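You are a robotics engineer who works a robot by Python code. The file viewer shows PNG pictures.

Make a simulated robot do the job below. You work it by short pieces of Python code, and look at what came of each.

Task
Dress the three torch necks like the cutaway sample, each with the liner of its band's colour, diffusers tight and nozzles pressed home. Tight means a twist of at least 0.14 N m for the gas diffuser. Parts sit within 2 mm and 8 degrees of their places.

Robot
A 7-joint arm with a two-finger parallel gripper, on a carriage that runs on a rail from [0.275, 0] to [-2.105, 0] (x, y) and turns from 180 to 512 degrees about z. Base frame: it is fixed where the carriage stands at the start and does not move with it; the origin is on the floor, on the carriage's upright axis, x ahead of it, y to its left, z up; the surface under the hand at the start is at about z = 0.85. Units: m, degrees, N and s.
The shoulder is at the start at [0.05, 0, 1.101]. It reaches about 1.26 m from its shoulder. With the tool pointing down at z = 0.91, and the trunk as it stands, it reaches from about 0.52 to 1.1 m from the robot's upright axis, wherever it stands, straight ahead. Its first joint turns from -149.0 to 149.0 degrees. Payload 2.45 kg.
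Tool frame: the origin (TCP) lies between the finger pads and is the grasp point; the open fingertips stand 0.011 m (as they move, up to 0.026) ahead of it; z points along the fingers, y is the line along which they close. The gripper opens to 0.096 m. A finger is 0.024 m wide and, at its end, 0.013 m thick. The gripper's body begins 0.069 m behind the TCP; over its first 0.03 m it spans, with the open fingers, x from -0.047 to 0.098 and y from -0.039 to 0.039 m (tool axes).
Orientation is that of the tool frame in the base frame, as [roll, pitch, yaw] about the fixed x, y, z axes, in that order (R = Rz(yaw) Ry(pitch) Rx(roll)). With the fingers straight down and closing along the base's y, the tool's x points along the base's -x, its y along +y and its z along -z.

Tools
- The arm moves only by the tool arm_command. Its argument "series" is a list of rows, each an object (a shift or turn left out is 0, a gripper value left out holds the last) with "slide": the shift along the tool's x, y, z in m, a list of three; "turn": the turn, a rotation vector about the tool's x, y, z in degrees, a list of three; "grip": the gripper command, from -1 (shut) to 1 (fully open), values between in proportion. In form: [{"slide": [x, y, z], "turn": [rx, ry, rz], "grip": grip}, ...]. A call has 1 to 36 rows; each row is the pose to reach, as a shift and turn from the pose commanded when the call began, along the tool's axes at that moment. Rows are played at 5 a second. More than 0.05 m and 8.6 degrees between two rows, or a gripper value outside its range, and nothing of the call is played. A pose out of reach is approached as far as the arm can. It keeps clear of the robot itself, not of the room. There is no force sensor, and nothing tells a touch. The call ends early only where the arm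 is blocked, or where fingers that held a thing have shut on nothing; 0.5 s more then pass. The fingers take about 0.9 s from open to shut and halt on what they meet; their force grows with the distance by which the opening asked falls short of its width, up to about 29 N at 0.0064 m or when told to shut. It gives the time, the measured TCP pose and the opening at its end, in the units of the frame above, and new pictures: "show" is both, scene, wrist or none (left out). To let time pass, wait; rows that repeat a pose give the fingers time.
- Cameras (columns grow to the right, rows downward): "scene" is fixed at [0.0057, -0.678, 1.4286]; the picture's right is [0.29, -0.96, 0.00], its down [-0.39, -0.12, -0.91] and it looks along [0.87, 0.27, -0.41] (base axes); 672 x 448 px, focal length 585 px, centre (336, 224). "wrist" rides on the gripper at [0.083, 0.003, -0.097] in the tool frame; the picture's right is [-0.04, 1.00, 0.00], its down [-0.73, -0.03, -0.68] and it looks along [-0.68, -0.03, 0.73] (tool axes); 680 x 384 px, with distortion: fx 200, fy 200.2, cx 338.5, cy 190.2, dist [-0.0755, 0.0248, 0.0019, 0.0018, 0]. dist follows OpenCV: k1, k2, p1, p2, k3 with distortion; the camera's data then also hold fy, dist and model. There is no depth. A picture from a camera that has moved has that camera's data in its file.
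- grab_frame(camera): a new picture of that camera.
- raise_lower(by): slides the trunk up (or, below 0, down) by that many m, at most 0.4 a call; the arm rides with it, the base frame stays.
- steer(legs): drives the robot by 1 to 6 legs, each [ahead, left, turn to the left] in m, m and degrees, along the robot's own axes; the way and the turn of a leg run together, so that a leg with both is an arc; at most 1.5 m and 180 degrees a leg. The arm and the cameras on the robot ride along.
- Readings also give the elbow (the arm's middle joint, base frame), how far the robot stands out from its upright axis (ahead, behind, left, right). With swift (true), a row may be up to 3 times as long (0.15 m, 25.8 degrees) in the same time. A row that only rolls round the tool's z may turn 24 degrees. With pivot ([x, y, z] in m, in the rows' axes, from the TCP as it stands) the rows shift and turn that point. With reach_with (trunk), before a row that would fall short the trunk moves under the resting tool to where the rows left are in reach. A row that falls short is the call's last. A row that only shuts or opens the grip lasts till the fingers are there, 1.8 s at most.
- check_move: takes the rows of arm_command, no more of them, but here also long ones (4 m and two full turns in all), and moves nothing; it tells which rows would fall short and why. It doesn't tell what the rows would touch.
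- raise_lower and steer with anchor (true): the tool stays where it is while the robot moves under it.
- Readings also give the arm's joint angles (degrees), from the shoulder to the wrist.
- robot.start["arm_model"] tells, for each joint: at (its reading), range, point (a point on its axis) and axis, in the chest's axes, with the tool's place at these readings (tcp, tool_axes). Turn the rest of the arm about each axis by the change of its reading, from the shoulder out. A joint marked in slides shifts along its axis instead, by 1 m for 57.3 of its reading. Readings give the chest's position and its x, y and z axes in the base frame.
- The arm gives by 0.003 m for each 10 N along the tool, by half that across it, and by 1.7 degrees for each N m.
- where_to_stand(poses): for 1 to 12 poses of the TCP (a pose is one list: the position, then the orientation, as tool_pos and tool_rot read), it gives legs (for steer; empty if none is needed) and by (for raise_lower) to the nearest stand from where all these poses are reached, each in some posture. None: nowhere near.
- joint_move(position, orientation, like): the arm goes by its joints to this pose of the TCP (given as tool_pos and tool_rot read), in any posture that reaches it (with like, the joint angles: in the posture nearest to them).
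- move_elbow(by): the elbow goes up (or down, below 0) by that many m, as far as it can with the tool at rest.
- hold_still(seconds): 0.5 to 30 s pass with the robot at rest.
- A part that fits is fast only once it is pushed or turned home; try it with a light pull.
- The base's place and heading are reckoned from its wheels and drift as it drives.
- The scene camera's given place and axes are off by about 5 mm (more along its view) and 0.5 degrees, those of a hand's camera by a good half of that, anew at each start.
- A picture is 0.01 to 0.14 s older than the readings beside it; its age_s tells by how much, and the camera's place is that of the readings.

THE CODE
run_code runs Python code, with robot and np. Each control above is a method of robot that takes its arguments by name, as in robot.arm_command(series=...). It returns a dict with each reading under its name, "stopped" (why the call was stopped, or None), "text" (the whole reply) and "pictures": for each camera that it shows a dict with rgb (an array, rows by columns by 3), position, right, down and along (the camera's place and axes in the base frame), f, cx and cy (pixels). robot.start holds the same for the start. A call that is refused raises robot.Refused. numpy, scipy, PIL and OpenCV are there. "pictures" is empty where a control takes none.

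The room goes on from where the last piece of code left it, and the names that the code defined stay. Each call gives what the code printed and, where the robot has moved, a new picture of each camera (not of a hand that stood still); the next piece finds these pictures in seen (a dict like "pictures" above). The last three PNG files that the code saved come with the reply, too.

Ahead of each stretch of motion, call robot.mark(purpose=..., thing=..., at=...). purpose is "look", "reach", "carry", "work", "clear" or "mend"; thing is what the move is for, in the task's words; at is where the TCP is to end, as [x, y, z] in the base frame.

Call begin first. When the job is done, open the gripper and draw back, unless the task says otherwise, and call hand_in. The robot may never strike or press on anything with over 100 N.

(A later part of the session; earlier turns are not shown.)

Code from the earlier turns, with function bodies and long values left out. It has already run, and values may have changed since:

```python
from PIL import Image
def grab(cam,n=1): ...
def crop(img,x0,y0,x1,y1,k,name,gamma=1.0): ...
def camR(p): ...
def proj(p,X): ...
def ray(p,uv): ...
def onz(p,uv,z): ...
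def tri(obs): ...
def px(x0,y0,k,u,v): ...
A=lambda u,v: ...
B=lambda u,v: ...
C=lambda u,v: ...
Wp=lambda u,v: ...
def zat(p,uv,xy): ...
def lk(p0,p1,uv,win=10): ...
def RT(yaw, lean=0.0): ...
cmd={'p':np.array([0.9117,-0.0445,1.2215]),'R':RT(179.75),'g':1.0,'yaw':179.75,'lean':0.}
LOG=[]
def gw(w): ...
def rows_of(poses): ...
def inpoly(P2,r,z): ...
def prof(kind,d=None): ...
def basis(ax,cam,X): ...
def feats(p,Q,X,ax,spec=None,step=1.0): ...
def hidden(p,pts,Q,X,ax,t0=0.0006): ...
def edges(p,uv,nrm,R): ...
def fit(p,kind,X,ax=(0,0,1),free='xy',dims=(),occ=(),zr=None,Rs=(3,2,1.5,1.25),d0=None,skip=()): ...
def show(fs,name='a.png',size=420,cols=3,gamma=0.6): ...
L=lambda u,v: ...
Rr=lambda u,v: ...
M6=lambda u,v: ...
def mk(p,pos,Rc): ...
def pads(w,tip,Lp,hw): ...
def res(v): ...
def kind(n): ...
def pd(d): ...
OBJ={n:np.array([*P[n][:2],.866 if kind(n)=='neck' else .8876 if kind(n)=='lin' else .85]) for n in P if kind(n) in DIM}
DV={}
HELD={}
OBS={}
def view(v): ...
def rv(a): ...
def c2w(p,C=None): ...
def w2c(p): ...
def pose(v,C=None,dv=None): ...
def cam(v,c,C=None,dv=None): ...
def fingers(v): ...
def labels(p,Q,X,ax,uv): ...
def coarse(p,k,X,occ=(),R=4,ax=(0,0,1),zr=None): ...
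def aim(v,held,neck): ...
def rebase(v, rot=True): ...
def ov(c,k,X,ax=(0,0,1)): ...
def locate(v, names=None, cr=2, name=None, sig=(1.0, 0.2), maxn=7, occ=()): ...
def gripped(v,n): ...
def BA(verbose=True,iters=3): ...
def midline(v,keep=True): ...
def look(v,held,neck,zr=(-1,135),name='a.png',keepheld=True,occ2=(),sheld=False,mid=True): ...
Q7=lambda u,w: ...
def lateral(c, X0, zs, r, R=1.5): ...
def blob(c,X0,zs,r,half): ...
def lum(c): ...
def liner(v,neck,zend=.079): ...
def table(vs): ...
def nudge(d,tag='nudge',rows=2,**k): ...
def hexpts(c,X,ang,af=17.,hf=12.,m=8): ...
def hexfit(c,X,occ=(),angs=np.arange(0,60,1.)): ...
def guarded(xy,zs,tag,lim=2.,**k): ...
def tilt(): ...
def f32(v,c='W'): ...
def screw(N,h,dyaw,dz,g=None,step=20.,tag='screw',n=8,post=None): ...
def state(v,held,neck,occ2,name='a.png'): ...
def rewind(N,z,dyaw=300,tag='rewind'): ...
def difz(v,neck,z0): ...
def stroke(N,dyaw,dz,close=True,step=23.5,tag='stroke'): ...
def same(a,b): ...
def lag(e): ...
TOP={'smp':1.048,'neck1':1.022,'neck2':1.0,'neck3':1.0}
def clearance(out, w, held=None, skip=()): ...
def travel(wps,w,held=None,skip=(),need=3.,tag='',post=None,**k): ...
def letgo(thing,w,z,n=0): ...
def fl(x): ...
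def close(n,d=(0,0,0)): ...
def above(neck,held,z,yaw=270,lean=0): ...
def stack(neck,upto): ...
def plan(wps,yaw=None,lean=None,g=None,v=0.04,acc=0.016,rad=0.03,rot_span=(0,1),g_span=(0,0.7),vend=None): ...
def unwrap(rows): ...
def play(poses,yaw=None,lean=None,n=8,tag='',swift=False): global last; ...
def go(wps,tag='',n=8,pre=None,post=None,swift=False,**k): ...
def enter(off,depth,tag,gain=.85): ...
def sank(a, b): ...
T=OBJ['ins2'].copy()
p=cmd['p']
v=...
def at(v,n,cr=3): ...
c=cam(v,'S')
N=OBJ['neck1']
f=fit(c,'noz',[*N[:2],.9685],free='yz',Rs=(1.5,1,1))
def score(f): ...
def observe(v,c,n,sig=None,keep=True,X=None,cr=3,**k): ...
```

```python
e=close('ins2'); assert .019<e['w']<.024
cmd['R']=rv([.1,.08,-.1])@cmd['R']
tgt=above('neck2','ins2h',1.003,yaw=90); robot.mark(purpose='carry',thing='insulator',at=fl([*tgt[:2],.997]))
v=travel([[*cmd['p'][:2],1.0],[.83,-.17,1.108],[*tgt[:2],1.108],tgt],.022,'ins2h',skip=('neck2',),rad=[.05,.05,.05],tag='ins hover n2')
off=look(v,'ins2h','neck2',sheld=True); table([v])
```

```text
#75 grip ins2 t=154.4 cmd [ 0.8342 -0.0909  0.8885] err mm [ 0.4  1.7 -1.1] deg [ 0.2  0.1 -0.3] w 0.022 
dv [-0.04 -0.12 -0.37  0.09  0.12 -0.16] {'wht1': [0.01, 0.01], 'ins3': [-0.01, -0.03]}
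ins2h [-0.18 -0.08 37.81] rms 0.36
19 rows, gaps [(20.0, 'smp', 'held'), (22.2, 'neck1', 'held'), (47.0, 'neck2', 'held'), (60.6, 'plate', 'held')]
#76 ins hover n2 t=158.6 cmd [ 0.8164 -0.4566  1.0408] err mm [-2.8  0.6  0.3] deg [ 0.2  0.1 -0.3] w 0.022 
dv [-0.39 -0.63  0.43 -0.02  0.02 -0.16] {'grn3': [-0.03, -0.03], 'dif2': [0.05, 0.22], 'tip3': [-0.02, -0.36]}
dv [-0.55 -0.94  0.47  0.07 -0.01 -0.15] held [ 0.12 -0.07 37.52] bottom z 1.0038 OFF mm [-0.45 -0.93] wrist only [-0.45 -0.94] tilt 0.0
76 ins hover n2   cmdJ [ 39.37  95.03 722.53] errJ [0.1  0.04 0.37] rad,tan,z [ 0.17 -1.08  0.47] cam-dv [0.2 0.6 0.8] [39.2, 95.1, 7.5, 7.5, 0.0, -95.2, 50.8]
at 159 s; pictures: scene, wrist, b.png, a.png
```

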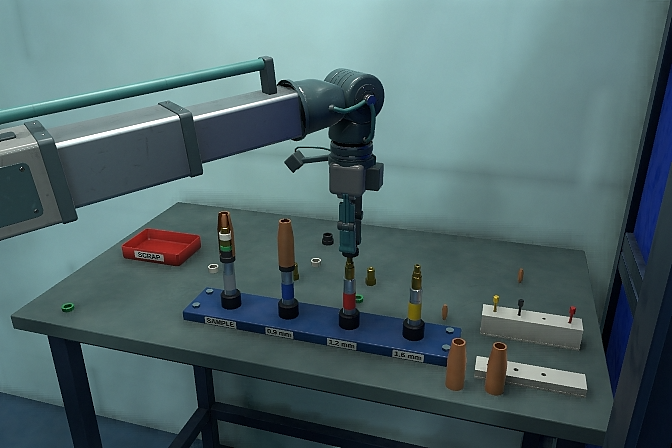

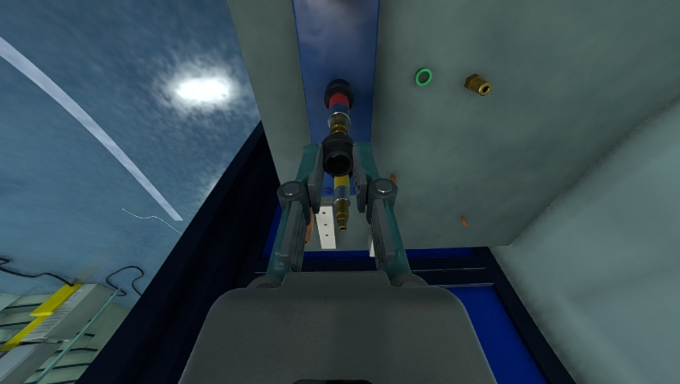

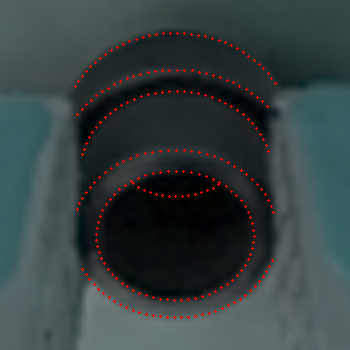

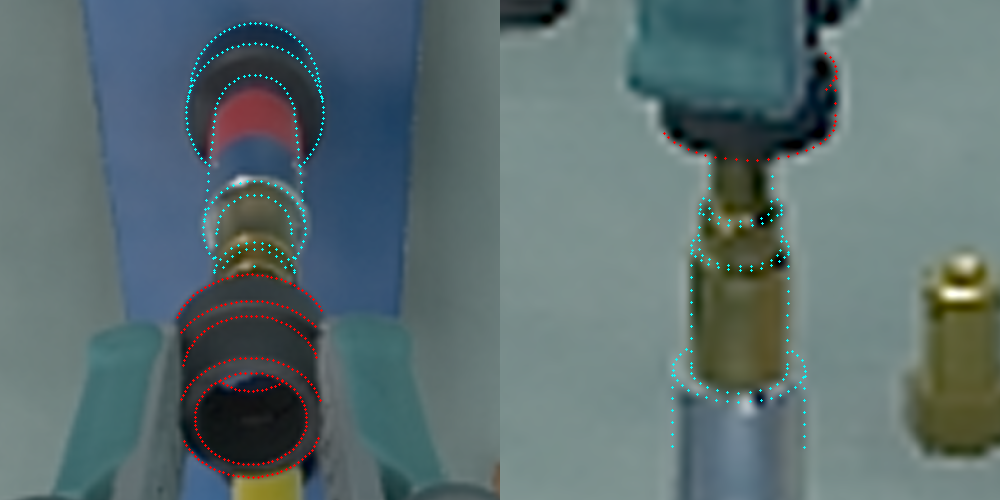

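```python
def bottom(v,held): tp,R=pose(v); return (tp+R@HELD[held])[2]
def lower(v,off,held,z,tag,gain=.75,vv=.008):
    xy=cmd['p'][:2]-gain*np.array(off); dz=z-bottom(v,held); dz+=.5*DV[v][2]/1e3
    go([[*xy,cmd['p'][2]+dz*.3],[*xy,cmd['p'][2]+dz]],acc=.004,v=vv,rad=.002,tag=tag); return len(LOG)-1
def put(v,off,held,neck,upto,zedge,zseat,zr=(-1,100),into=.003,vv=.007,sheld=False):
    assert np.linalg.norm(off)<.0016
    b=bottom(v,held); depth=b-(zedge-into); v1=enter(off,depth,'enter'); s=np.median(sank(v,v1)); print('  sank',s,'of',round(depth*1e3,1))
    off=look(v1,held,neck,occ2=stack(neck,upto),zr=zr,keepheld=False)
    if s<depth*1e3-1.7 or tilt()>2.5: print('NOT IN'); return v1,off,False
    if zseat is None: return v1,off,True
    dz=zseat-.0014-(b-depth+bottom(v1,held))/2; xy=cmd['p'][:2]-.5*off
    go([[*xy,cmd['p'][2]+dz]],acc=.003,v=vv,tag='seat'); v2=len(LOG)-1
    off=look(v2,held,neck,occ2=stack(neck,upto),zr=zr,keepheld=False)
    for k in [k for k in OBS if k[0]==v2]: OBS.pop(k)
    return v2,off,abs(bottom(v2,held)-zseat)<.0012
v=lower(v,off,'ins2h',.9838,'ins near'); off=look(v,'ins2h','neck2',zr=(-1,112)); table([v])
v,off,ok=put(v,off,'ins2h','neck2',0,.9812,.960,zr=(-1,112)); print(ok)
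```

```text
#77 ins near t=160.2 cmd [ 0.8167 -0.4559  1.0211] err mm [-0.2  2.1  0.5] deg [ 0.2  0.1 -0.3] w 0.022 
dv [ 0.53  0.07  0.28  0.05 -0.1  -0.1 ] {'grn3': [0.02, -0.03], 'dif2': [-0.03, 0.13], 'tip3': [-0.0, -0.14]}
dv [ 0.56  0.05  0.38  0.06 -0.08 -0.09] held [ 0.13 -0.06 37.56] bottom z 0.9839 OFF mm [1.07 0.76] wrist only [1.07 0.73] tilt 0.0
77 ins near       cmdJ [ 39.31  93.47 720.88] errJ [-0.    0.03  0.32] rad,tan,z [0.4  0.4  0.38] cam-dv [1.5 2.  0.4] [39.0, 93.6, 7.4, 7.5, 0.0, -93.7, 50.9]
#78 enter t=161.3 cmd [ 0.8158 -0.4565  1.0154] err mm [-1.4  2.1  0. ] deg [ 0.2  0.1 -0.3] w 0.022 
  load 0.0
  sank 7.0 of 5.7
dv [ 0.34  0.32  0.01  0.05 -0.06 -0.07] {'grn3': [0.02, -0.03], 'dif2': [-0.04, 0.04]}
dv [ 0.38  0.33 -0.04  0.05 -0.05 -0.07] held [ 0.14 -0.06 37.57] bottom z 0.9778 OFF mm [-0.02  0.42] wrist only [-0.04  0.45] tilt 0.0
#79 seat t=162.6 cmd [ 0.8158 -0.4567  0.996 ] err mm [-0.4  1.1  2.1] deg [ 0.2 -0.  -0.3] w 0.022 
dv [ 0.63  0.14  0.7   0.02 -0.16 -0.02] {'grn3': [0.0, -0.05], 'dif2': [-0.01, 0.18]}
dv [ 0.18  0.31  1.3   0.04 -0.19 -0.03] held [ 0.16 -0.06 37.56] bottom z 0.9597 OFF mm [-0.19  0.18] wrist only [-0.31  0.04] tilt 2.2
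True
at 163 s; pictures: scene, wrist, a.png
```

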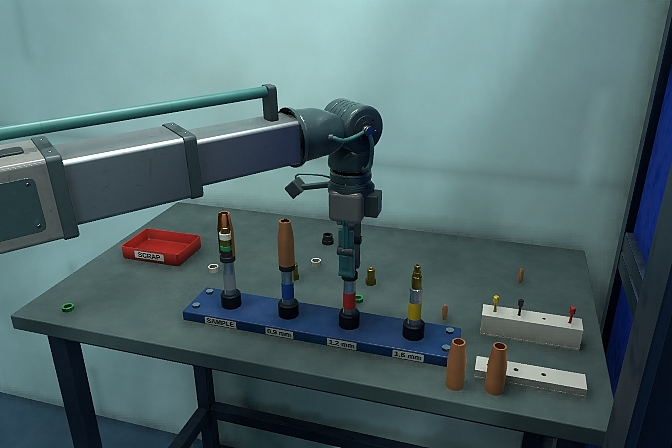

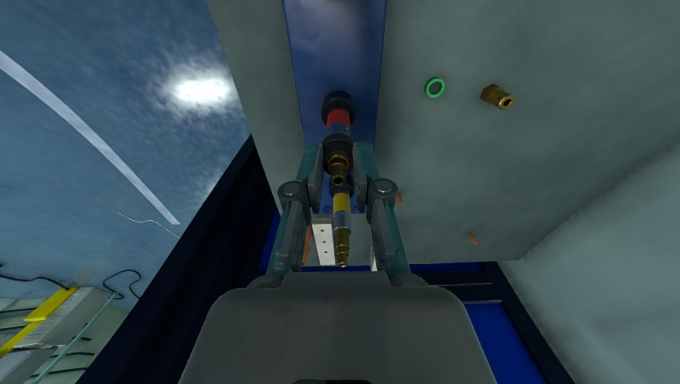

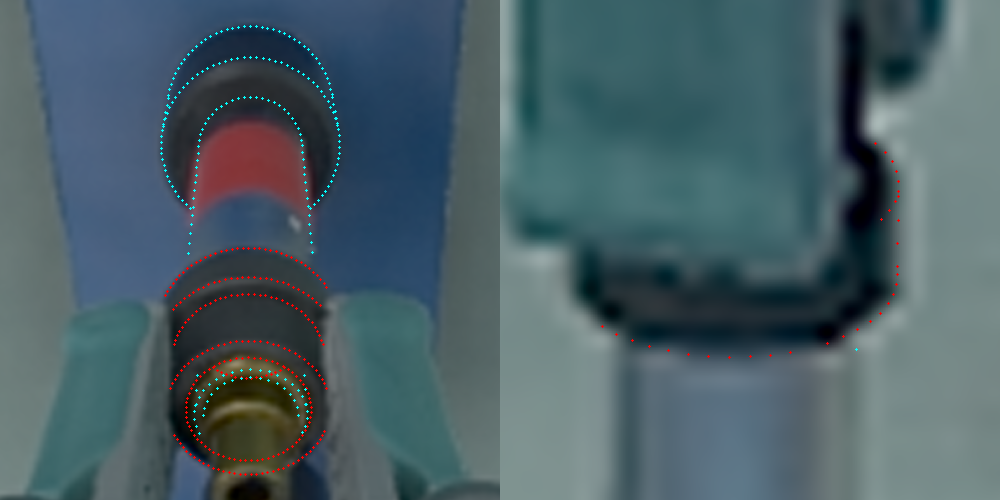

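```python
letgo('insulator',.036,1.05)
T=OBJ['grn1'].copy(); robot.mark(purpose='reach',thing='green seal',at=fl([*T[:2],.879]))
p=cmd['p']
v=travel([[*p[:2],1.056],[.742,-.415,1.05],[*T[:2],.955],[*T[:2],.8812]],.036,skip=('neck2','grn1'),rad=[.025,.04,.055],tag='pre grn1',need=8)
d=at(v,'grn1')
```

```text
#80 let go t=163.4 cmd [ 0.8158 -0.4567  0.996 ] err mm [0.1 2.6 0. ] deg [0.1 0.  0.4] w 0.0359 
22 rows, gaps [(19.3, 'smp', 'link'), (19.8, 'neck1', 'link'), (20.0, 'neck2', 'finger'), (46.9, 'grn1', 'finger')]
#81 pre grn1 t=168.2 cmd [0.7418 0.0589 0.8812] err mm [-2.5  1.1  1.1] deg [ 0.1 -0.1  0.3] w 0.0359 
dv [-1.56 -0.55  0.38 -0.01  0.03 -0.  ] {'grn1': [-0.01, 0.02]}
part in tool [ 0.66  1.87 31.32] world [  1.84   0.65 -31.32]
at 168 s; pictures: scene, wrist, a.png
```

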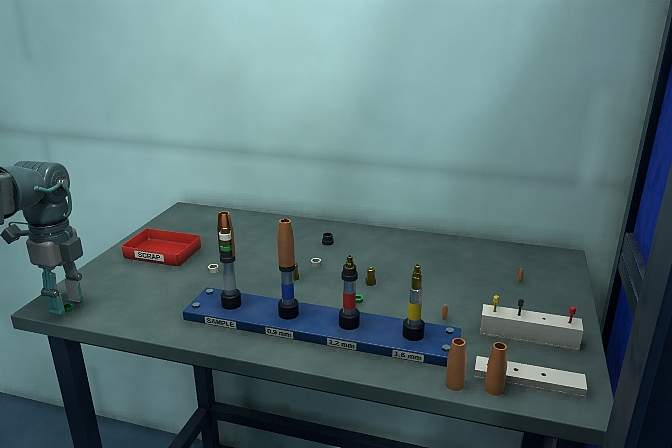

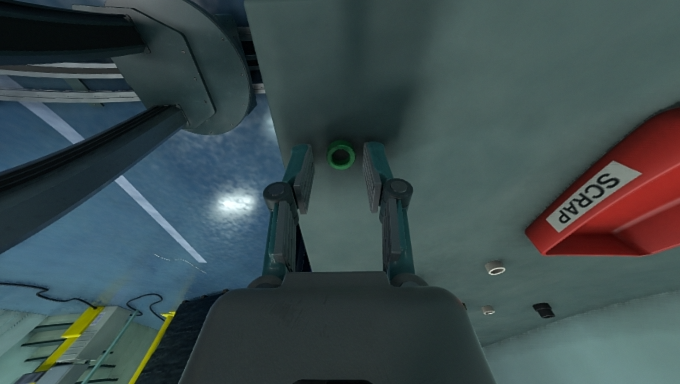

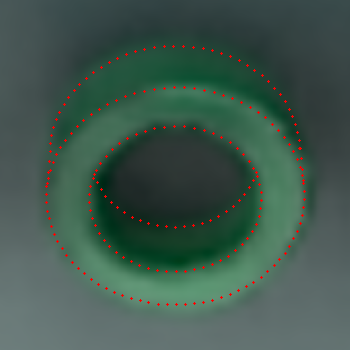

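```python
def fingers(v):
    p,R=pose(v); w=view(v).get('w',.096); tip=.0265 if w<.05 else .011
    def o(c,pts):
        a=(pts-p)@R; b=(c['position']-p)@R; d=b-a; d/=np.linalg.norm(d,axis=1,keepdims=True); h=np.zeros(len(a),bool)
        m=.0006 if 'dist' in c else .002
        bx=[([-.012-m,w/2-m,-.02],[.012+m,w/2+.013+m,tip+m]),([-.012-m,-w/2-.013-m,-.02],[.012+m,-w/2+m,tip+m]),([-.016,w/2,-.035],[.016,w/2+.021,-.015]),([-.016,-w/2-.021,-.035],[.016,-w/2,-.015]),([-.013,w/2,-.07],[.013,max(.032,w/2+.014),-.03]),([-.013,-max(.032,w/2+.014),-.07],[.013,-w/2,-.03]),([-.034,-.039,-.2],[.032,.039,-.077]),([-.02,-.024,-.2],[.02,.024,-.067])]
        for lo,hi in bx:
            t0=(np.array(lo)-a)/d; t1=(np.array(hi)-a)/d; tn=np.minimum(t0,t1).max(1); tf=np.maximum(t0,t1).min(1); h|=(tf>np.maximum(tn,0))
        return h
    return o
d=at(81,'grn1')
e=close('grn1',(d[0]*.8,d[1]*.8,d[2]+29.0)); assert .018<e['w']<.023
tgt=above('neck2','grn1h',1.003,yaw=90)-[.0003,0,0]; robot.mark(purpose='carry',thing='green seal',at=fl([*tgt[:2],1.01]))
v=travel([[*cmd['p'][:2],.955],[.742,-.415,1.05],[*tgt[:2],1.056],tgt],.021,'grn1h',skip=('neck2',),rad=[.055,.04,.02],tag='grn hover n2',need=8)
off=look(v,'grn1h','neck2',occ2=stack('neck2',1)); table([v])
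```

```text
dv [-1.52 -0.31  0.72  0.03  0.08  0.36] {'grn1': [-0.02, 0.06], 'wht1': [0.02, -0.02]}
part in tool [ 0.43  1.89 31.69] world [  1.82   0.46 -31.69]
#82 grip grn1 t=169.1 cmd [0.7433 0.0593 0.8785] err mm [-1.9  2.1  0.6] deg [ 0.1 -0.1  0.3] w 0.02 
dv [ 0.2   0.19 -0.07  0.01  0.01  0.05] {'wht1': [0.0, -0.0]}
grn1h [ 0.25 -0.12 28.16] rms 0.44
21 rows, gaps [(21.9, 'neck2', 'held'), (26.2, 'smp', 'link'), (27.1, 'neck1', 'link'), (83.8, 'neck3', 'finger')]
#83 grn hover n2 t=173.8 cmd [ 0.8163 -0.4569  1.0312] err mm [-0.4  1.6  1.5] deg [ 0.1 -0.1  0.3] w 0.02 
dv [ 1.14 -0.    0.43  0.03 -0.18  0.37] {'grn3': [-0.02, -0.05], 'dif2': [0.0, 0.2], 'tip3': [0.05, -0.18]}
dv [ 0.7  -0.27  0.75  0.14 -0.24  0.4 ] held [ 0.27 -0.08 28.19] bottom z 1.0037 OFF mm [ 0.81 -0.41] wrist only [ 0.82 -0.39] tilt 0.0
83 grn hover n2   cmdJ [ 39.4   94.27 721.85] errJ [0.06 0.06 0.42] rad,tan,z [0.71 0.24 0.75] cam-dv [0.  2.5 0.1] [39.1, 94.4, 7.5, 7.5, 0.1, -94.4, 50.4]
at 174 s; pictures: scene, wrist, b.png, a.png
```

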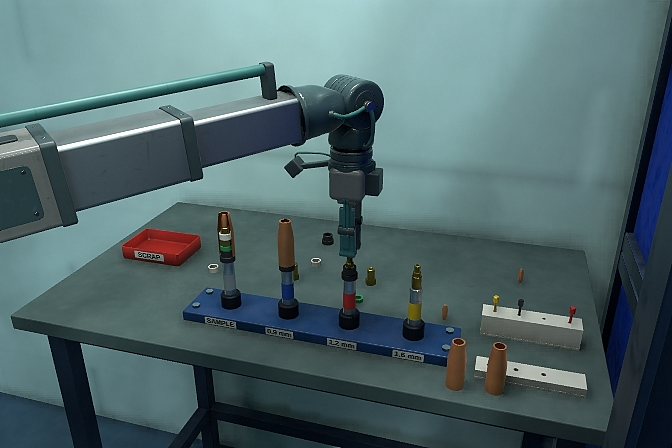

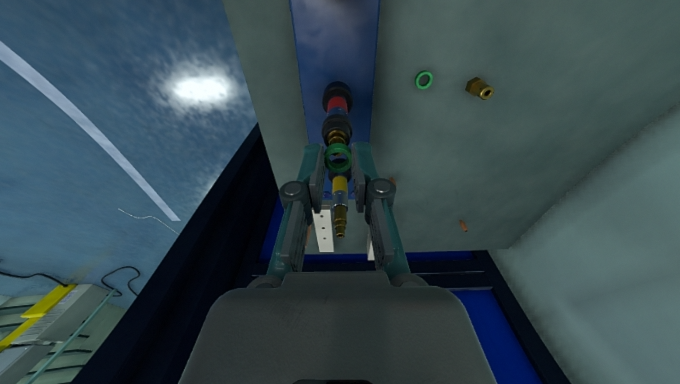

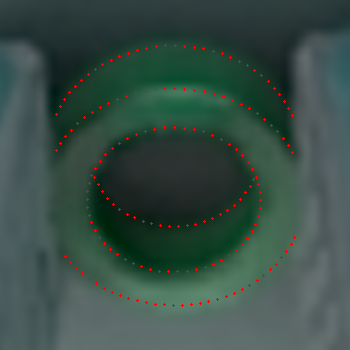

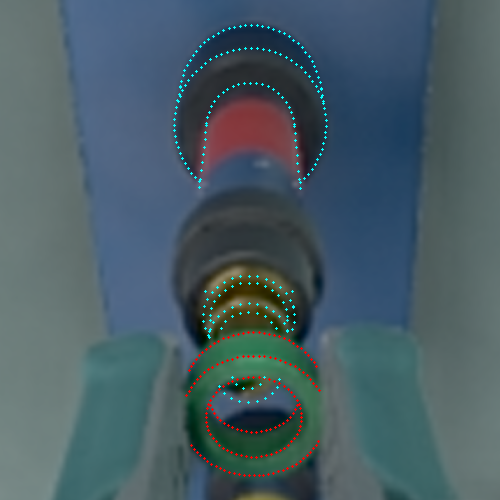

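```python
v=lower(v,off,'grn1h',.9908,'grn near',gain=.6,vv=.006); off=look(v,'grn1h','neck2',occ2=stack('neck2',1)); table([v])
v,off,ok=put(v,off,'grn1h','neck2',1,.9885,.9815,zr=(-1,135),vv=.004); print(ok)
```

```text
#84 grn near t=175.0 cmd [ 0.8158 -0.4566  1.0186] err mm [0.6 0.7 3.4] deg [ 0.1 -0.2  0.3] w 0.02 
dv [ 1.32 -0.06  0.67  0.01 -0.21  0.32] {'grn3': [-0.02, -0.02], 'dif2': [0.01, 0.17], 'tip3': [0.04, -0.1]}
dv [ 1.3  -0.47  1.12  0.14 -0.18  0.36] held [ 0.28 -0.05 28.21] bottom z 0.9915 OFF mm [ 0.91 -0.41] wrist only [ 0.88 -0.76] tilt 0.0
84 grn near       cmdJ [ 39.41  93.28 720.49] errJ [0.03 0.08 1.18] rad,tan,z [1.3  0.47 1.12] cam-dv [-0.1  0.9 -0.4] [39.1, 93.4, 7.4, 7.4, 0.1, -93.4, 50.4]
#85 enter t=176.1 cmd [ 0.815  -0.4563  1.0126] err mm [0.1 1.8 0.4] deg [ 0.1 -0.1  0.3] w 0.02 
  load -0.8
  sank 7.7 of 6.0
dv [ 0.75  0.17  0.27  0.05 -0.07  0.34] {'grn3': [-0.03, 0.01], 'dif2': [0.06, 0.07], 'tip3': [0.03, -0.23]}
dv [ 0.98  0.16  0.29  0.03 -0.02  0.33] held [ 0.28 -0.05 28.23] bottom z 0.9847 OFF mm [-0.22  0.49] wrist only [-0.14  0.57] tilt -0.8
#86 seat t=176.8 cmd [ 0.8151 -0.4565  1.0076] err mm [-1.1  1.9  3.2] deg [ 0.1 -0.2  0.3] w 0.02 
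dv [ 1.01  0.34  1.26 -0.02 -0.27  0.28] {'grn3': [-0.03, -0.06], 'dif2': [0.06, 0.3], 'tip3': [0.02, 0.12]}
dv [ 0.51  0.27  1.97  0.06 -0.3   0.31] held [ 0.3  -0.05 28.22] bottom z 0.9814 OFF mm [-0.48  0.36] wrist only [-0.39  0.41] tilt 2.8
True
at 177 s; pictures: scene, wrist, a.png
```

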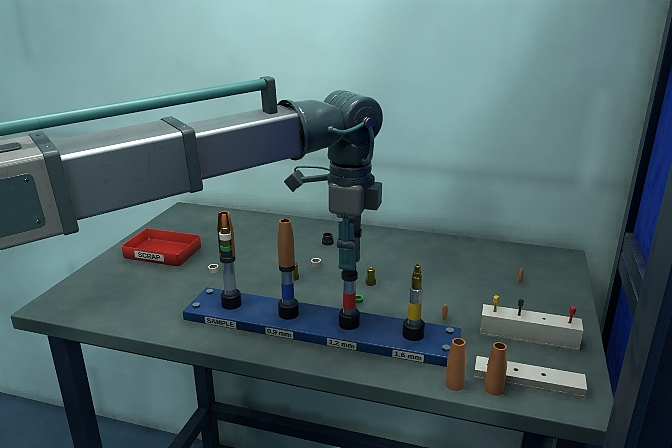

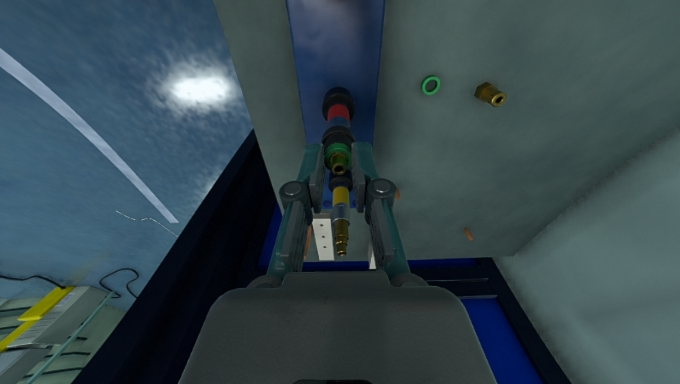

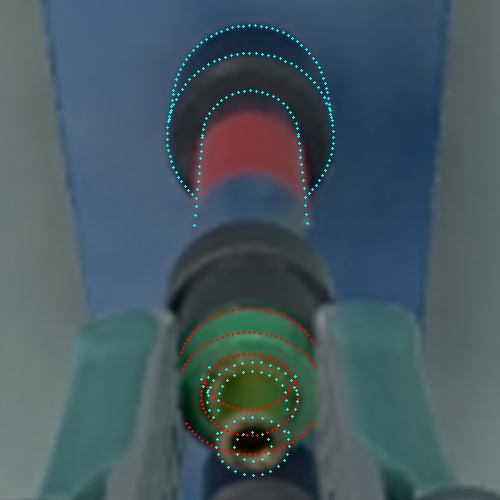

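```python
Sc=cam('a','S'); c=cam(58,'W')
def vline(c,uv): d=ray(c,np.array(uv,float))[:2]; return c['position'][:2],d
(o1,d1),(o2,d2)=vline(Sc,(634,180)),vline(c,(488,300)); t=np.linalg.solve(np.array([d1,-d2]).T,o2-o1); post=o1+t[0]*d1; print('post',post)
assert post[1]<-.92
letgo('green seal',.029,1.055)
cmd['R']=rv([.05,-.1,.2])@cmd['R']
T=np.array([.8966,-.8104]); robot.mark(purpose='reach',thing='red liner',at=fl([*T,.938]))
p=cmd['p']
v=travel([[*p[:2],1.06],[.885,-.53,1.06],[*T,1.02],[*T,.9385]],.029,skip=('neck2','linR'),rad=[.025,.04,.05],yaw=180,rot_span=(.25,.9),tag='pre linR',need=6)
locate(v,cr=3); fs=[observe(v,'W',n,cr=3) for n in('linY','linK','linR')]; BA(False); tp,R=pose(v); print(tp,(OBJ['linR']-tp)*1e3); show(fs)
```

```text
post [ 1.2643 -0.9353]
#87 let go t=177.9 cmd [ 0.8151 -0.4565  1.0076] err mm [-0.   1.1  1.9] deg [-0.   0.3  0.4] w 0.0293 
21 rows, gaps [(21.5, 'block', 'finger'), (23.1, 'neck2', 'finger'), (38.2, 'neck3', 'finger'), (39.6, 'neck1', 'camera')]
#88 pre linR t=182.4 cmd [ 0.8966 -0.8104  0.9385] err mm [-1.   0.9  0.6] deg [ 0.   0.1 -0.1] w 0.0293 
dv [ 0.29 -0.17  0.1   0.04 -0.03 -0.07] {'tip2': [0.0, -0.07], 'dif2': [-0.01, 0.02]}
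[ 0.8967 -0.8106  0.9394] [ -0.6775  -0.9226 -50.4881]
at 182 s; pictures: scene, wrist, a.png
```

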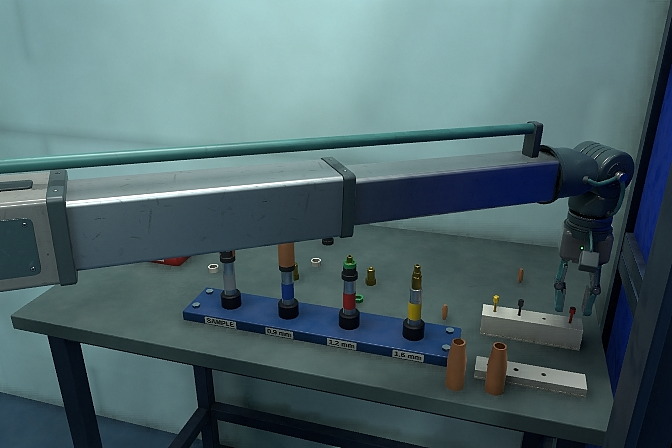

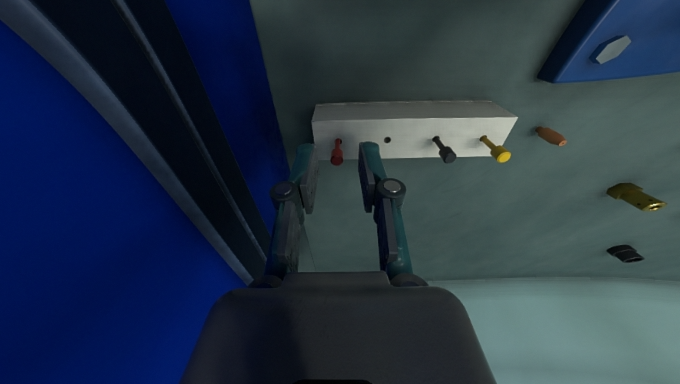

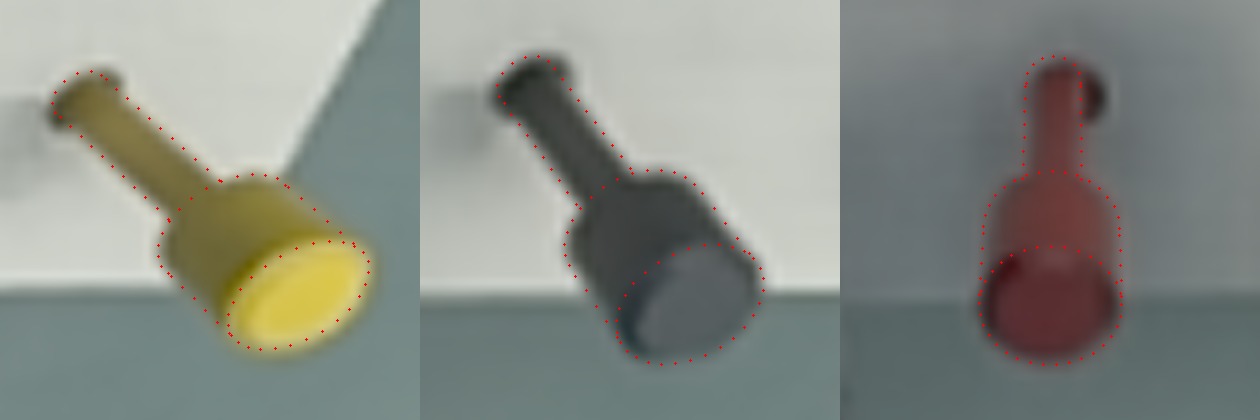

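```python
def close_lin(n,d,others):
    p=cmd['p']+np.array(d)/1e3; R=RT(cmd['yaw']); e=play([(p,R,None),(p,R,-1)],tag='grip '+n); v=len(LOG)-1; e['sig']=(1,.2)
    for m in others: observe(v,'W',m,cr=2)
    f=gripped(v,n); show([f],'b.png',size=300); return e
e=close_lin('linR',(-.4,0,-1.1),['linY','linK']); assert .006<e['w']<.012
tgt=above('neck2','linRh',1.0028+.0345)-[0,.0003,0]; robot.mark(purpose='carry',thing='red liner',at=fl([*tgt[:2],1.027]))
v=travel([[*cmd['p'][:2],1.06],[.85,-.64,1.11],[*tgt[:2],1.11],tgt],.0095,'linRh',skip=('neck2',),rad=[.07,.08,.015],yaw=270,rot_span=(.3,.92),acc=.012,tag='linR hover',need=0)
def linlook(v,held,neck):
    off=look(v,held,neck,occ2=stack(neck,2),keepheld=False); tp,R=pose(v); N=OBJ[neck]; res=[]; M=[]
    for c,z0,z1 in(('W',.043,.066),('S',.042,.078)):
        zs=tp[2]-np.linspace(z0,z1,24); cc=cam(v,c); cc=lum(cc) if c=='S' else cc; X0=N+np.r_[off,0]; e2,o,dr,w=lateral(cc,X0,zs,.002,1.2); _,b=blob(cc,X0,zs,.002,.0045 if c=='W' else .008)
        zz=(zs-(tp[2]-.083))*1e3; print(c,'edge mean %.2f blob mean %.2f'%(np.average(o,weights=w+1e-3),b.mean()),'lines',np.round(np.polyfit(zz,o,1,w=w+1e-3)*[57.3,1],2),np.round(np.polyfit(zz,b,1)*[57.3,1],2))
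        M.append(e2[:2]); res.append((np.average(o,weights=w+1e-3)+b.mean())/2*1.3)
    end=off+np.linalg.solve(np.array(M),np.array(res))/1e3; print('END off',np.round(end*1e3,2),'end z %.4f'%(bottom(v,held)-.0345))
    u=int(proj(cam(v,'S'),[*N[:2],1.])[0]); w_=int(proj(cam(v,'S'),[*N[:2],1.])[1])
    Image.fromarray(np.hstack([crop(LOG[v]['W']['rgb'],318,95,358,155,12,None,0.6),crop(LOG[v]['S']['rgb'],u-20,w_-38,u+20,w_+22,12,None,0.7)])).save('a.png'); return end
end=linlook(v,'linRh','neck2'); table([v])
```

```text
#89 grip linR t=183.3 cmd [ 0.8962 -0.8104  0.9374] err mm [-1.3  0.3  0.2] deg [ 0.   0.1 -0.1] w 0.0094 
dv [ 0.98  0.28  0.19 -0.04 -0.06 -0.09] {'tip2': [-0.02, -0.36], 'dif2': [0.01, 0.02]}
linRh [ 1.26  0.02 48.79] rms 0.27
22 rows, gaps [(0.0, 'block', 'held'), (20.6, 'neck2', 'held'), (25.9, 'neck3', 'held'), (57.4, 'linK', 'finger')]
#90 linR hover t=188.2 cmd [ 0.8164 -0.4556  1.0861] err mm [1.  1.9 0.7] deg [-0.1  0.4 -0. ] w 0.0094 
dv [ 0.38  0.64 -0.19 -0.03  0.13  0.08] {'grn3': [-0.05, 0.02], 'dif2': [0.1, 0.21], 'dif1': [0.07, 0.14], 'wht2': [0.03, -0.02], 'ins3': [-0.05, -0.16]}
dv [ 0.24  0.79 -0.14 -0.07  0.11  0.07] held [ 1.24  0.02 48.8 ] bottom z 1.0372 OFF mm [0.47 0.26] wrist only [0.54 0.11] tilt -0.6
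W edge mean 0.39 blob mean 0.53 lines [-1.2   0.99] [-0.98  1.02]
S edge mean 0.25 blob mean -0.11 lines [ 1.34 -0.29] [ 0.45 -0.29]
END off [1.07 0.33] end z 1.0027
90 linR hover     cmdJ [ 39.31  98.59 727.3 ] errJ [-0.1  -0.01 -0.18] rad,tan,z [-0.31  0.76 -0.14] cam-dv [2.  2.2 0.8] [38.8, 98.7, 7.6, 7.7, -0.3, -98.9, -129.0]
at 188 s; pictures: scene, wrist, b.png, a.png
```

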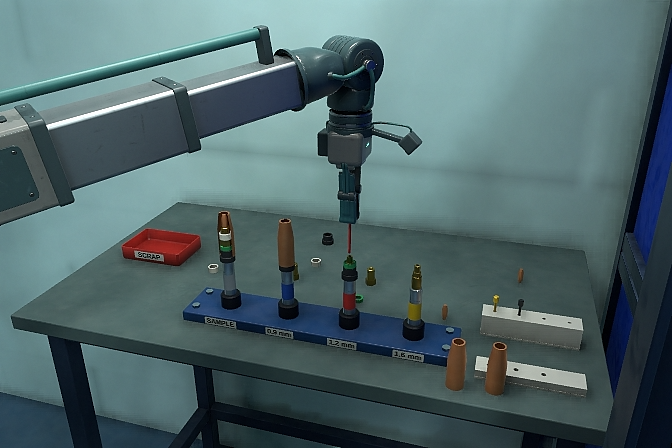

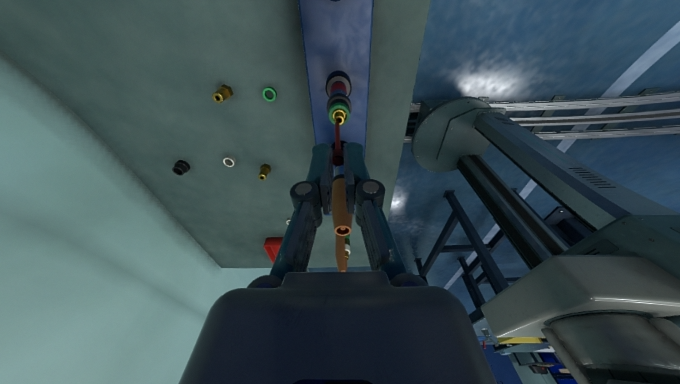

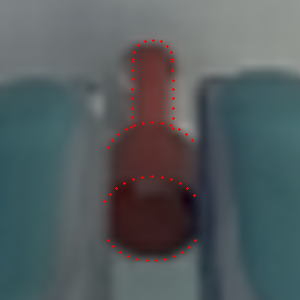

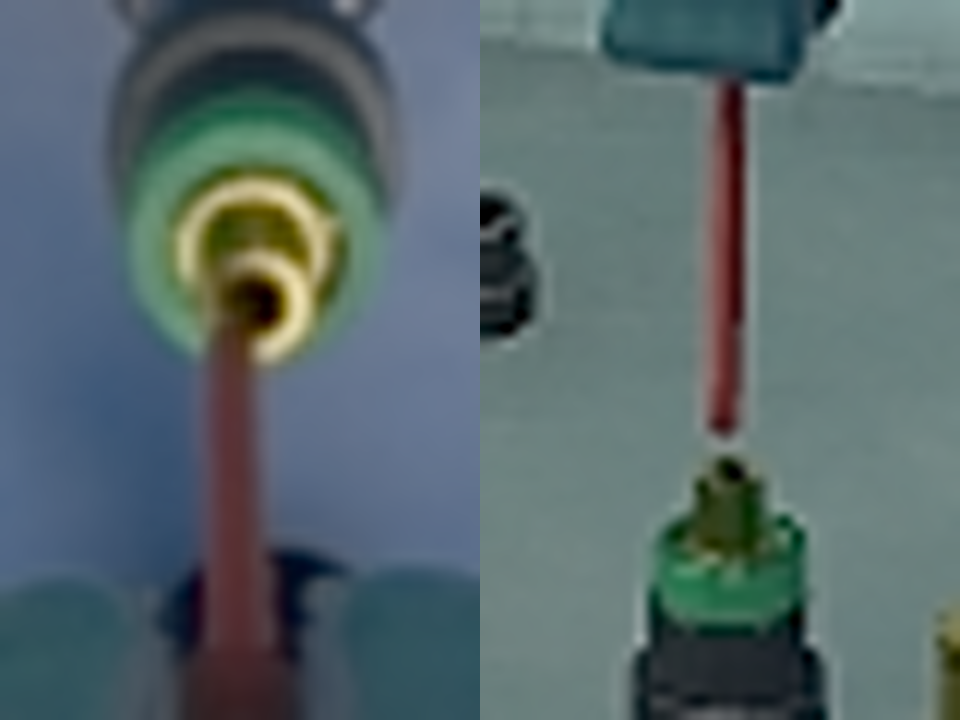

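```python
e=nudge([-1.45,-.8,-1.5],rows=2,tag='linR centre'); v=len(LOG)-1
end=linlook(v,'linRh','neck2'); table([v])
```

```text
#91 linR centre t=189.0 cmd [ 0.815  -0.4564  1.0846] err mm [-0.7  2.1  1.1] deg [-0.1  0.4 -0.1] w 0.0094 
dv [-0.13  0.35 -0.24 -0.05  0.19  0.02] {'grn3': [0.02, -0.0], 'dif2': [-0.02, 0.26], 'dif1': [0.01, 0.15], 'wht2': [0.0, -0.1], 'ins3': [-0.01, -0.09]}
dv [-0.02  0.17 -0.47 -0.    0.19  0.03] held [ 1.24  0.02 48.79] bottom z 1.0353 OFF mm [-1.29 -1.1 ] wrist only [-1.09 -1.41] tilt 0.0
W edge mean 0.36 blob mean 0.53 lines [-1.15  0.93] [-0.9   0.97]
S edge mean -0.21 blob mean -0.29 lines [-0.04 -0.19] [ 0.46 -0.48]
END off [-0.7 -0.6] end z 1.0008
91 linR centre    cmdJ [ 39.43  98.48 726.47] errJ [-0.05 -0.04  0.35] rad,tan,z [-0.12  0.12 -0.47] cam-dv [0.4 0.5 1. ] [39.0, 98.5, 7.6, 7.6, -0.3, -98.8, -129.2]
at 189 s; pictures: scene, wrist, a.png
```

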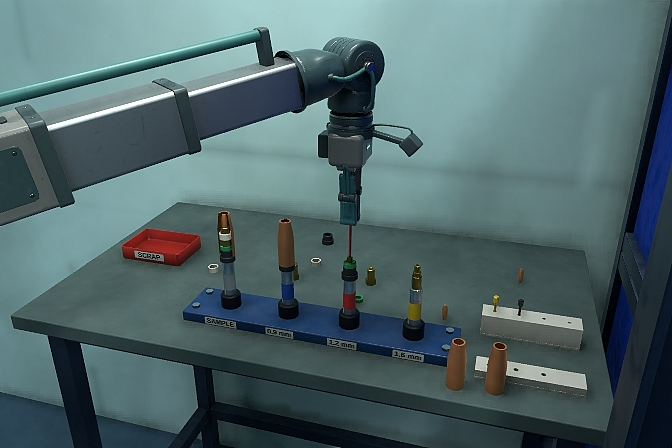

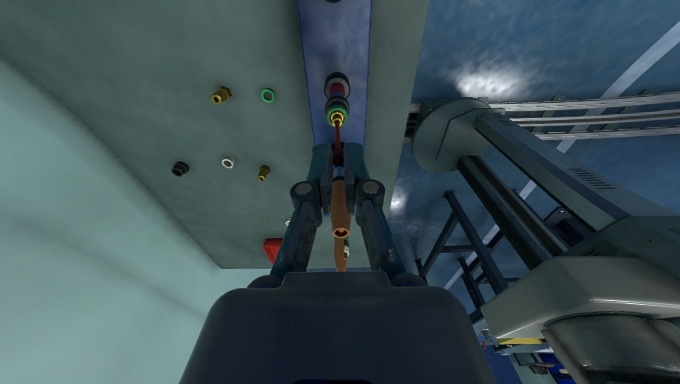

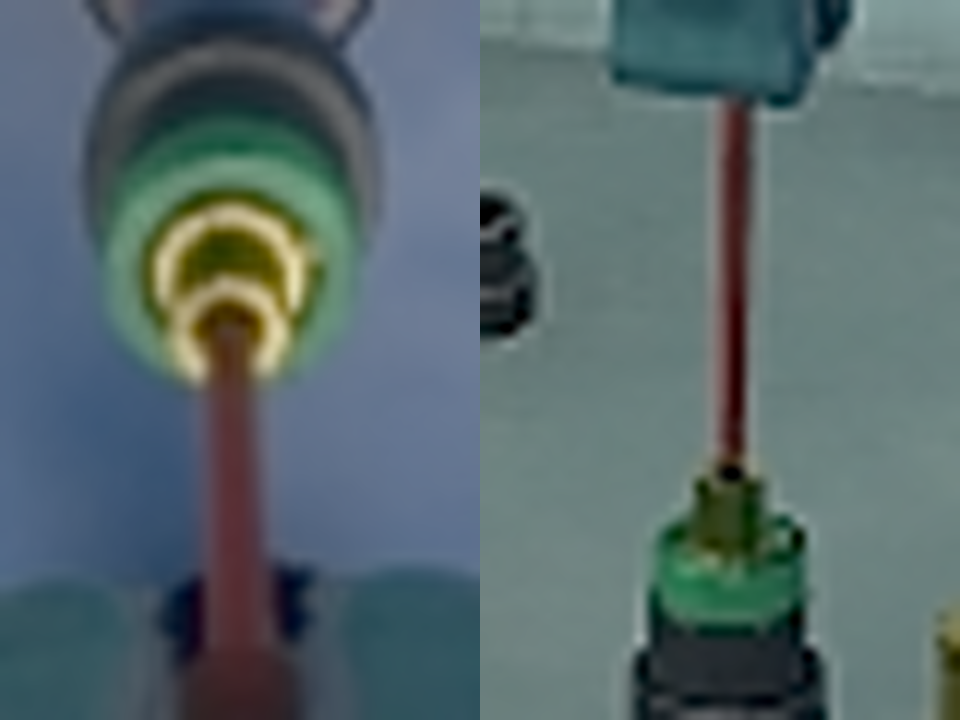

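```python
v0=v; v=enter(np.array([-.0002,-.0003]),.005,'linR enter'); s_=sank(v0,v); print(s_)
end=linlook(v,'linRh','neck2')
if np.median(s_)>3.6 and tilt()<2 and np.linalg.norm(end)<.0016:
    tp,R=pose(v); off=(tp+R@HELD['linRh']-OBJ['neck2'])[:2]; xy=cmd['p'][:2]-.65*off
    e=go([[*xy,.9785+HELD['linRh'][2]-.0008]],acc=.004,v=.011,tag='linR seat'); v=len(LOG)-1
    off=look(v,'linRh','neck2',occ2=stack('neck2',2),keepheld=False)
    Image.fromarray(np.hstack([crop(e['W']['rgb'],318,115,358,175,10,None,0.6),crop(e['S']['rgb'],330,220,370,280,10,None,0.7)])).save('a.png')
```

```text
#92 linR enter t=189.9 cmd [ 0.8151 -0.4561  1.0796] err mm [1.4 0.3 1. ] deg [-0.1  0.4 -0.1] w 0.0094 
  load 0.0
[4.6 4.5 6.8]
dv [ 0.24  0.4  -0.16 -0.07  0.16  0.01] {'grn3': [-0.02, 0.02], 'dif2': [0.05, 0.28], 'dif1': [0.08, 0.19], 'wht2': [0.01, -0.08], 'ins3': [-0.04, -0.13]}
dv [ 0.35  0.09 -0.26 -0.    0.17  0.03] held [ 1.23  0.02 48.8 ] bottom z 1.0305 OFF mm [-0.73 -0.93] wrist only [-0.63 -1.2 ] tilt 0.0
W edge mean 0.34 blob mean 0.47 lines [-1.07  0.86] [-1.44  1.19]
S edge mean -0.17 blob mean -0.34 lines [-0.1  -0.13] [ 0.43 -0.51]
END off [-0.19 -0.43] end z 0.9960
#93 linR seat t=191.9 cmd [ 0.8156 -0.4555  1.0265] err mm [-1.5  2.6  1.8] deg [-0.1  0.4 -0.1] w 0.0094 
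dv [-0.31  0.42  0.45 -0.02  0.09  0.03] {'grn3': [0.01, -0.02], 'dif2': [0.0, 0.31], 'dif1': [0.1, 0.18], 'wht2': [-0.01, -0.09], 'ins3': [-0.02, -0.05]}
dv [-0.64  0.46  0.63 -0.08  0.05  0.03] held [ 1.23  0.02 48.8 ] bottom z 0.9783 OFF mm [-1.22 -0.04] wrist only [-1.39  0.01] tilt 1.4
at 192 s; pictures: scene, wrist, a.png
```

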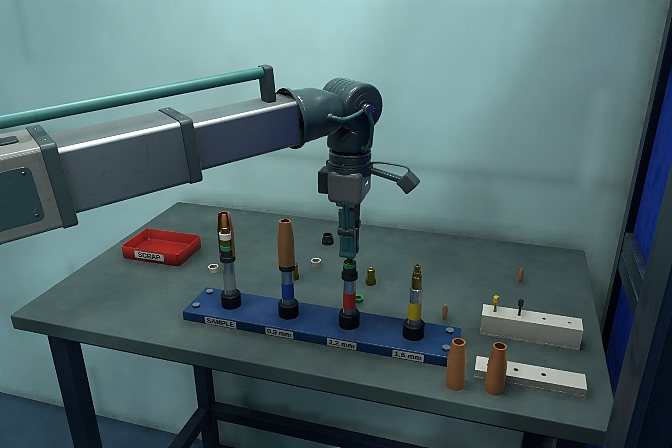

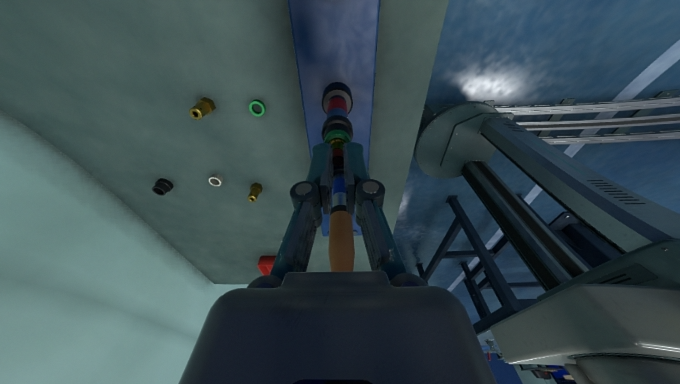

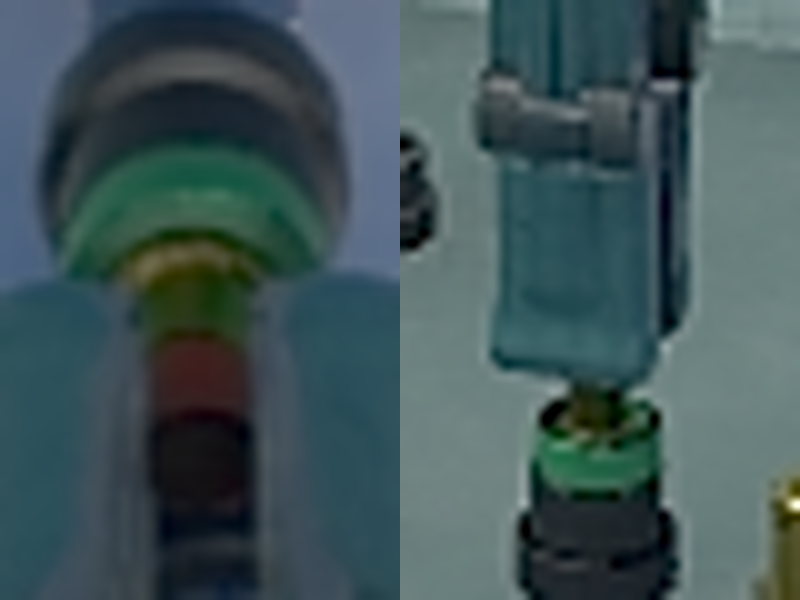

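```python
for k in [k for k in OBS if k[0]==93]: OBS.pop(k)
def release_lin(thing,neck,d):
    p=cmd['p']+np.array(d)/1e3; R=RT(cmd['yaw']); robot.mark(purpose='clear',thing=thing,at=fl([*p[:2],1.065]))
    e=play([(p,R,None),(p,R,gw(.034))],tag='let go'); v=len(LOG)-1; N=OBJ[neck]
    locate(v); midline(v); observe(v,'W',neck,cr=0,occ=stack(neck,2),zr=(-1,122),sig=(.1,.3)); BA(False,2)
    f=fit(cam(v,'W'),'lin',[*N[:2],.979],zr=(19,30),Rs=(1.5,1,1)); print('head off',(f['X']-N)[:2]*1e3); crop(e['W']['rgb'],308,115,368,175,8,'c.png',0.6); return (f['X']-N)[:2]
ho=release_lin('red liner','neck2',(.9,0,.4))
assert np.linalg.norm(ho)<.0013
T=OBJ['dif1'].copy(); robot.mark(purpose='reach',thing='gas diffuser',at=fl([*T[:2],.881])); p=cmd['p']
v=travel([[*p[:2],1.068],[.93,-.38,1.045],[*T[:2],.97],[*T[:2],.8812]],.034,skip=('neck2','dif1'),rad=[.02,.05,.05],yaw=263,tag='pre dif1',need=8)
d=at(v,'dif1'); c=cam(v,'W'); f=fit(c,'dup',OBJ['dif1'],Rs=(1.5,1,1),occ=[fingers(v)]); a,g,sc_=hexfit(c,f['X']); print(a,sc_); show([[g,f]],'b.png')
```

```text
#94 let go t=192.8 cmd [ 0.8165 -0.4555  1.0269] err mm [-0.9  2.4  1.5] deg [-0.1  0.4 -0.1] w 0.0336 
dv [-0.27  0.82 -0.45 -0.08  0.18  0.02] {'grn3': [0.0, -0.01], 'dif2': [0.05, 0.3], 'wht2': [0.02, -0.12], 'ins3': [-0.03, -0.04]}
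head off [-0.7615 -0.116 ]
14 rows, gaps [(29.6, 'neck2', 'finger'), (30.1, 'wht2', 'finger'), (37.5, 'dif1', 'finger'), (44.6, 'neck1', 'link')]
#95 pre dif1 t=196.2 cmd [ 0.9714 -0.2976  0.8812] err mm [-0.1  1.3  1.5] deg [ 0.12  0.19 -0.1 ] w 0.0336 
dv [ 0.82  0.69  0.78 -0.01  0.17  0.02] {'dif1': [0.02, 0.27], 'wht2': [-0.03, 0.0], 'ins3': [0.01, -0.05]}
part in tool [ 0.96  0.54 31.74] world [ -0.77  -0.9  -31.74]
0.0 [0.41 0.17]
at 196 s; pictures: scene, wrist, c.png, a.png, b.png
```

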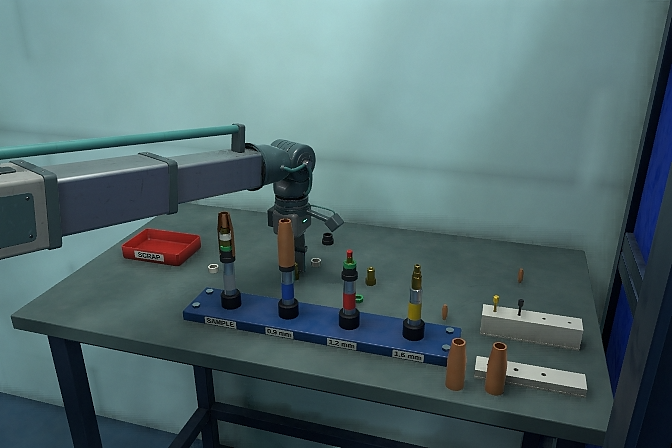

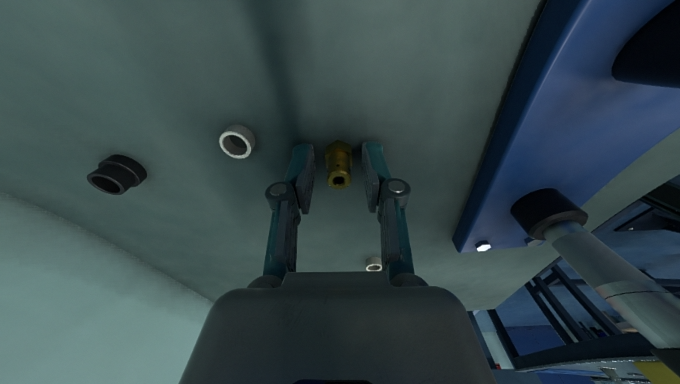

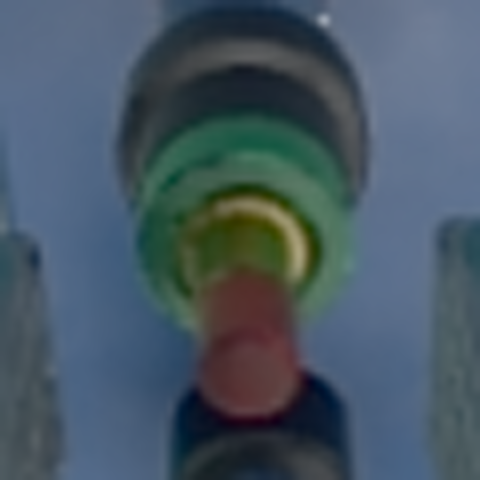

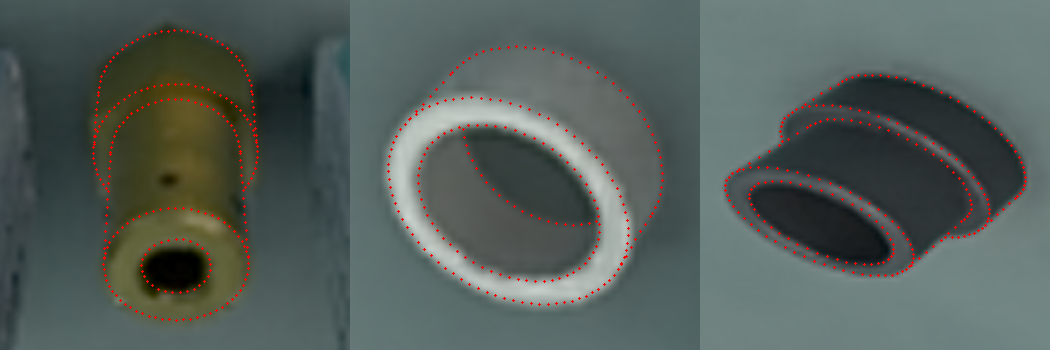

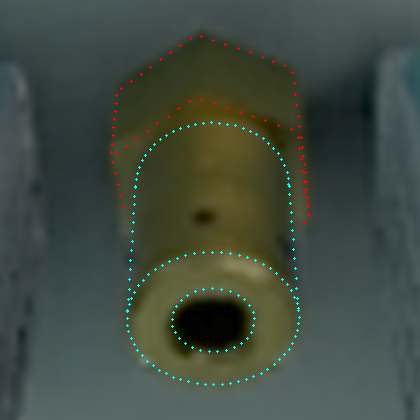

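```python
cmd['yaw']=267
e=close('dif1',(-.65,-.6,-.6)); assert .016<e['w']<.0198
tgt=above('neck2','dif1h',1.0112,yaw=304)+[-.0006,-.0003,0]; robot.mark(purpose='carry',thing='gas diffuser',at=fl([*tgt[:2],1.025]))
v=travel([[*cmd['p'][:2],.975],[.91,-.39,1.062],[*tgt[:2],1.066],tgt],.019,'dif1h',skip=('neck2',),rad=[.05,.05,.02],yaw=304,rot_span=(.2,.9),tag='dif hover n2',need=8)
off=look(v,'dif1h','neck2',occ2=stack('neck2',2),zr=(-1,122)); table([v])
```

```text
#96 grip dif1 t=197.0 cmd [ 0.9708 -0.2982  0.8806] err mm [ 0.2  2.4 -0.1] deg [ 0.01  0.2  -0.1 ] w 0.0186 
dv [ 0.56  0.92 -0.31  0.01  0.13  0.07] {'wht2': [-0.0, 0.06], 'ins3': [-0.0, -0.05]}
dif1h [ 0.53  0.03 30.06] rms 0.47
13 rows, gaps [(30.4, 'neck2', 'held'), (37.4, 'wht2', 'finger'), (55.3, 'neck1', 'link'), (75.4, 'neck3', 'finger')]
#97 dif hover n2 t=200.0 cmd [ 0.8155 -0.4564  1.0413] err mm [-1.2  3.2  1.3] deg [ 0.16  0.47 -0.2 ] w 0.0186 
dv [-0.4   1.39  0.08  0.17  0.1  -0.01] {'grn3': [0.02, 0.08], 'wht2': [-0.02, -0.05], 'wht1': [0.01, 0.02]}
dv [0.19 0.7  0.29 0.33 0.27 0.02] held [ 0.68  0.04 30.  ] bottom z 1.0116 OFF mm [-0.17  0.32] wrist only [-0.3   0.55] tilt 0.0
97 dif hover n2   cmdJ [ 39.41  95.08 721.76] errJ [-0.03  0.01  1.32] rad,tan,z [-0.29  0.66  0.29] cam-dv [ 1.1  2.  -1. ] [38.9, 95.2, 7.5, 7.5, -0.2, -95.6, -163.1]
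at 200 s; pictures: scene, wrist, b.png, a.png
```

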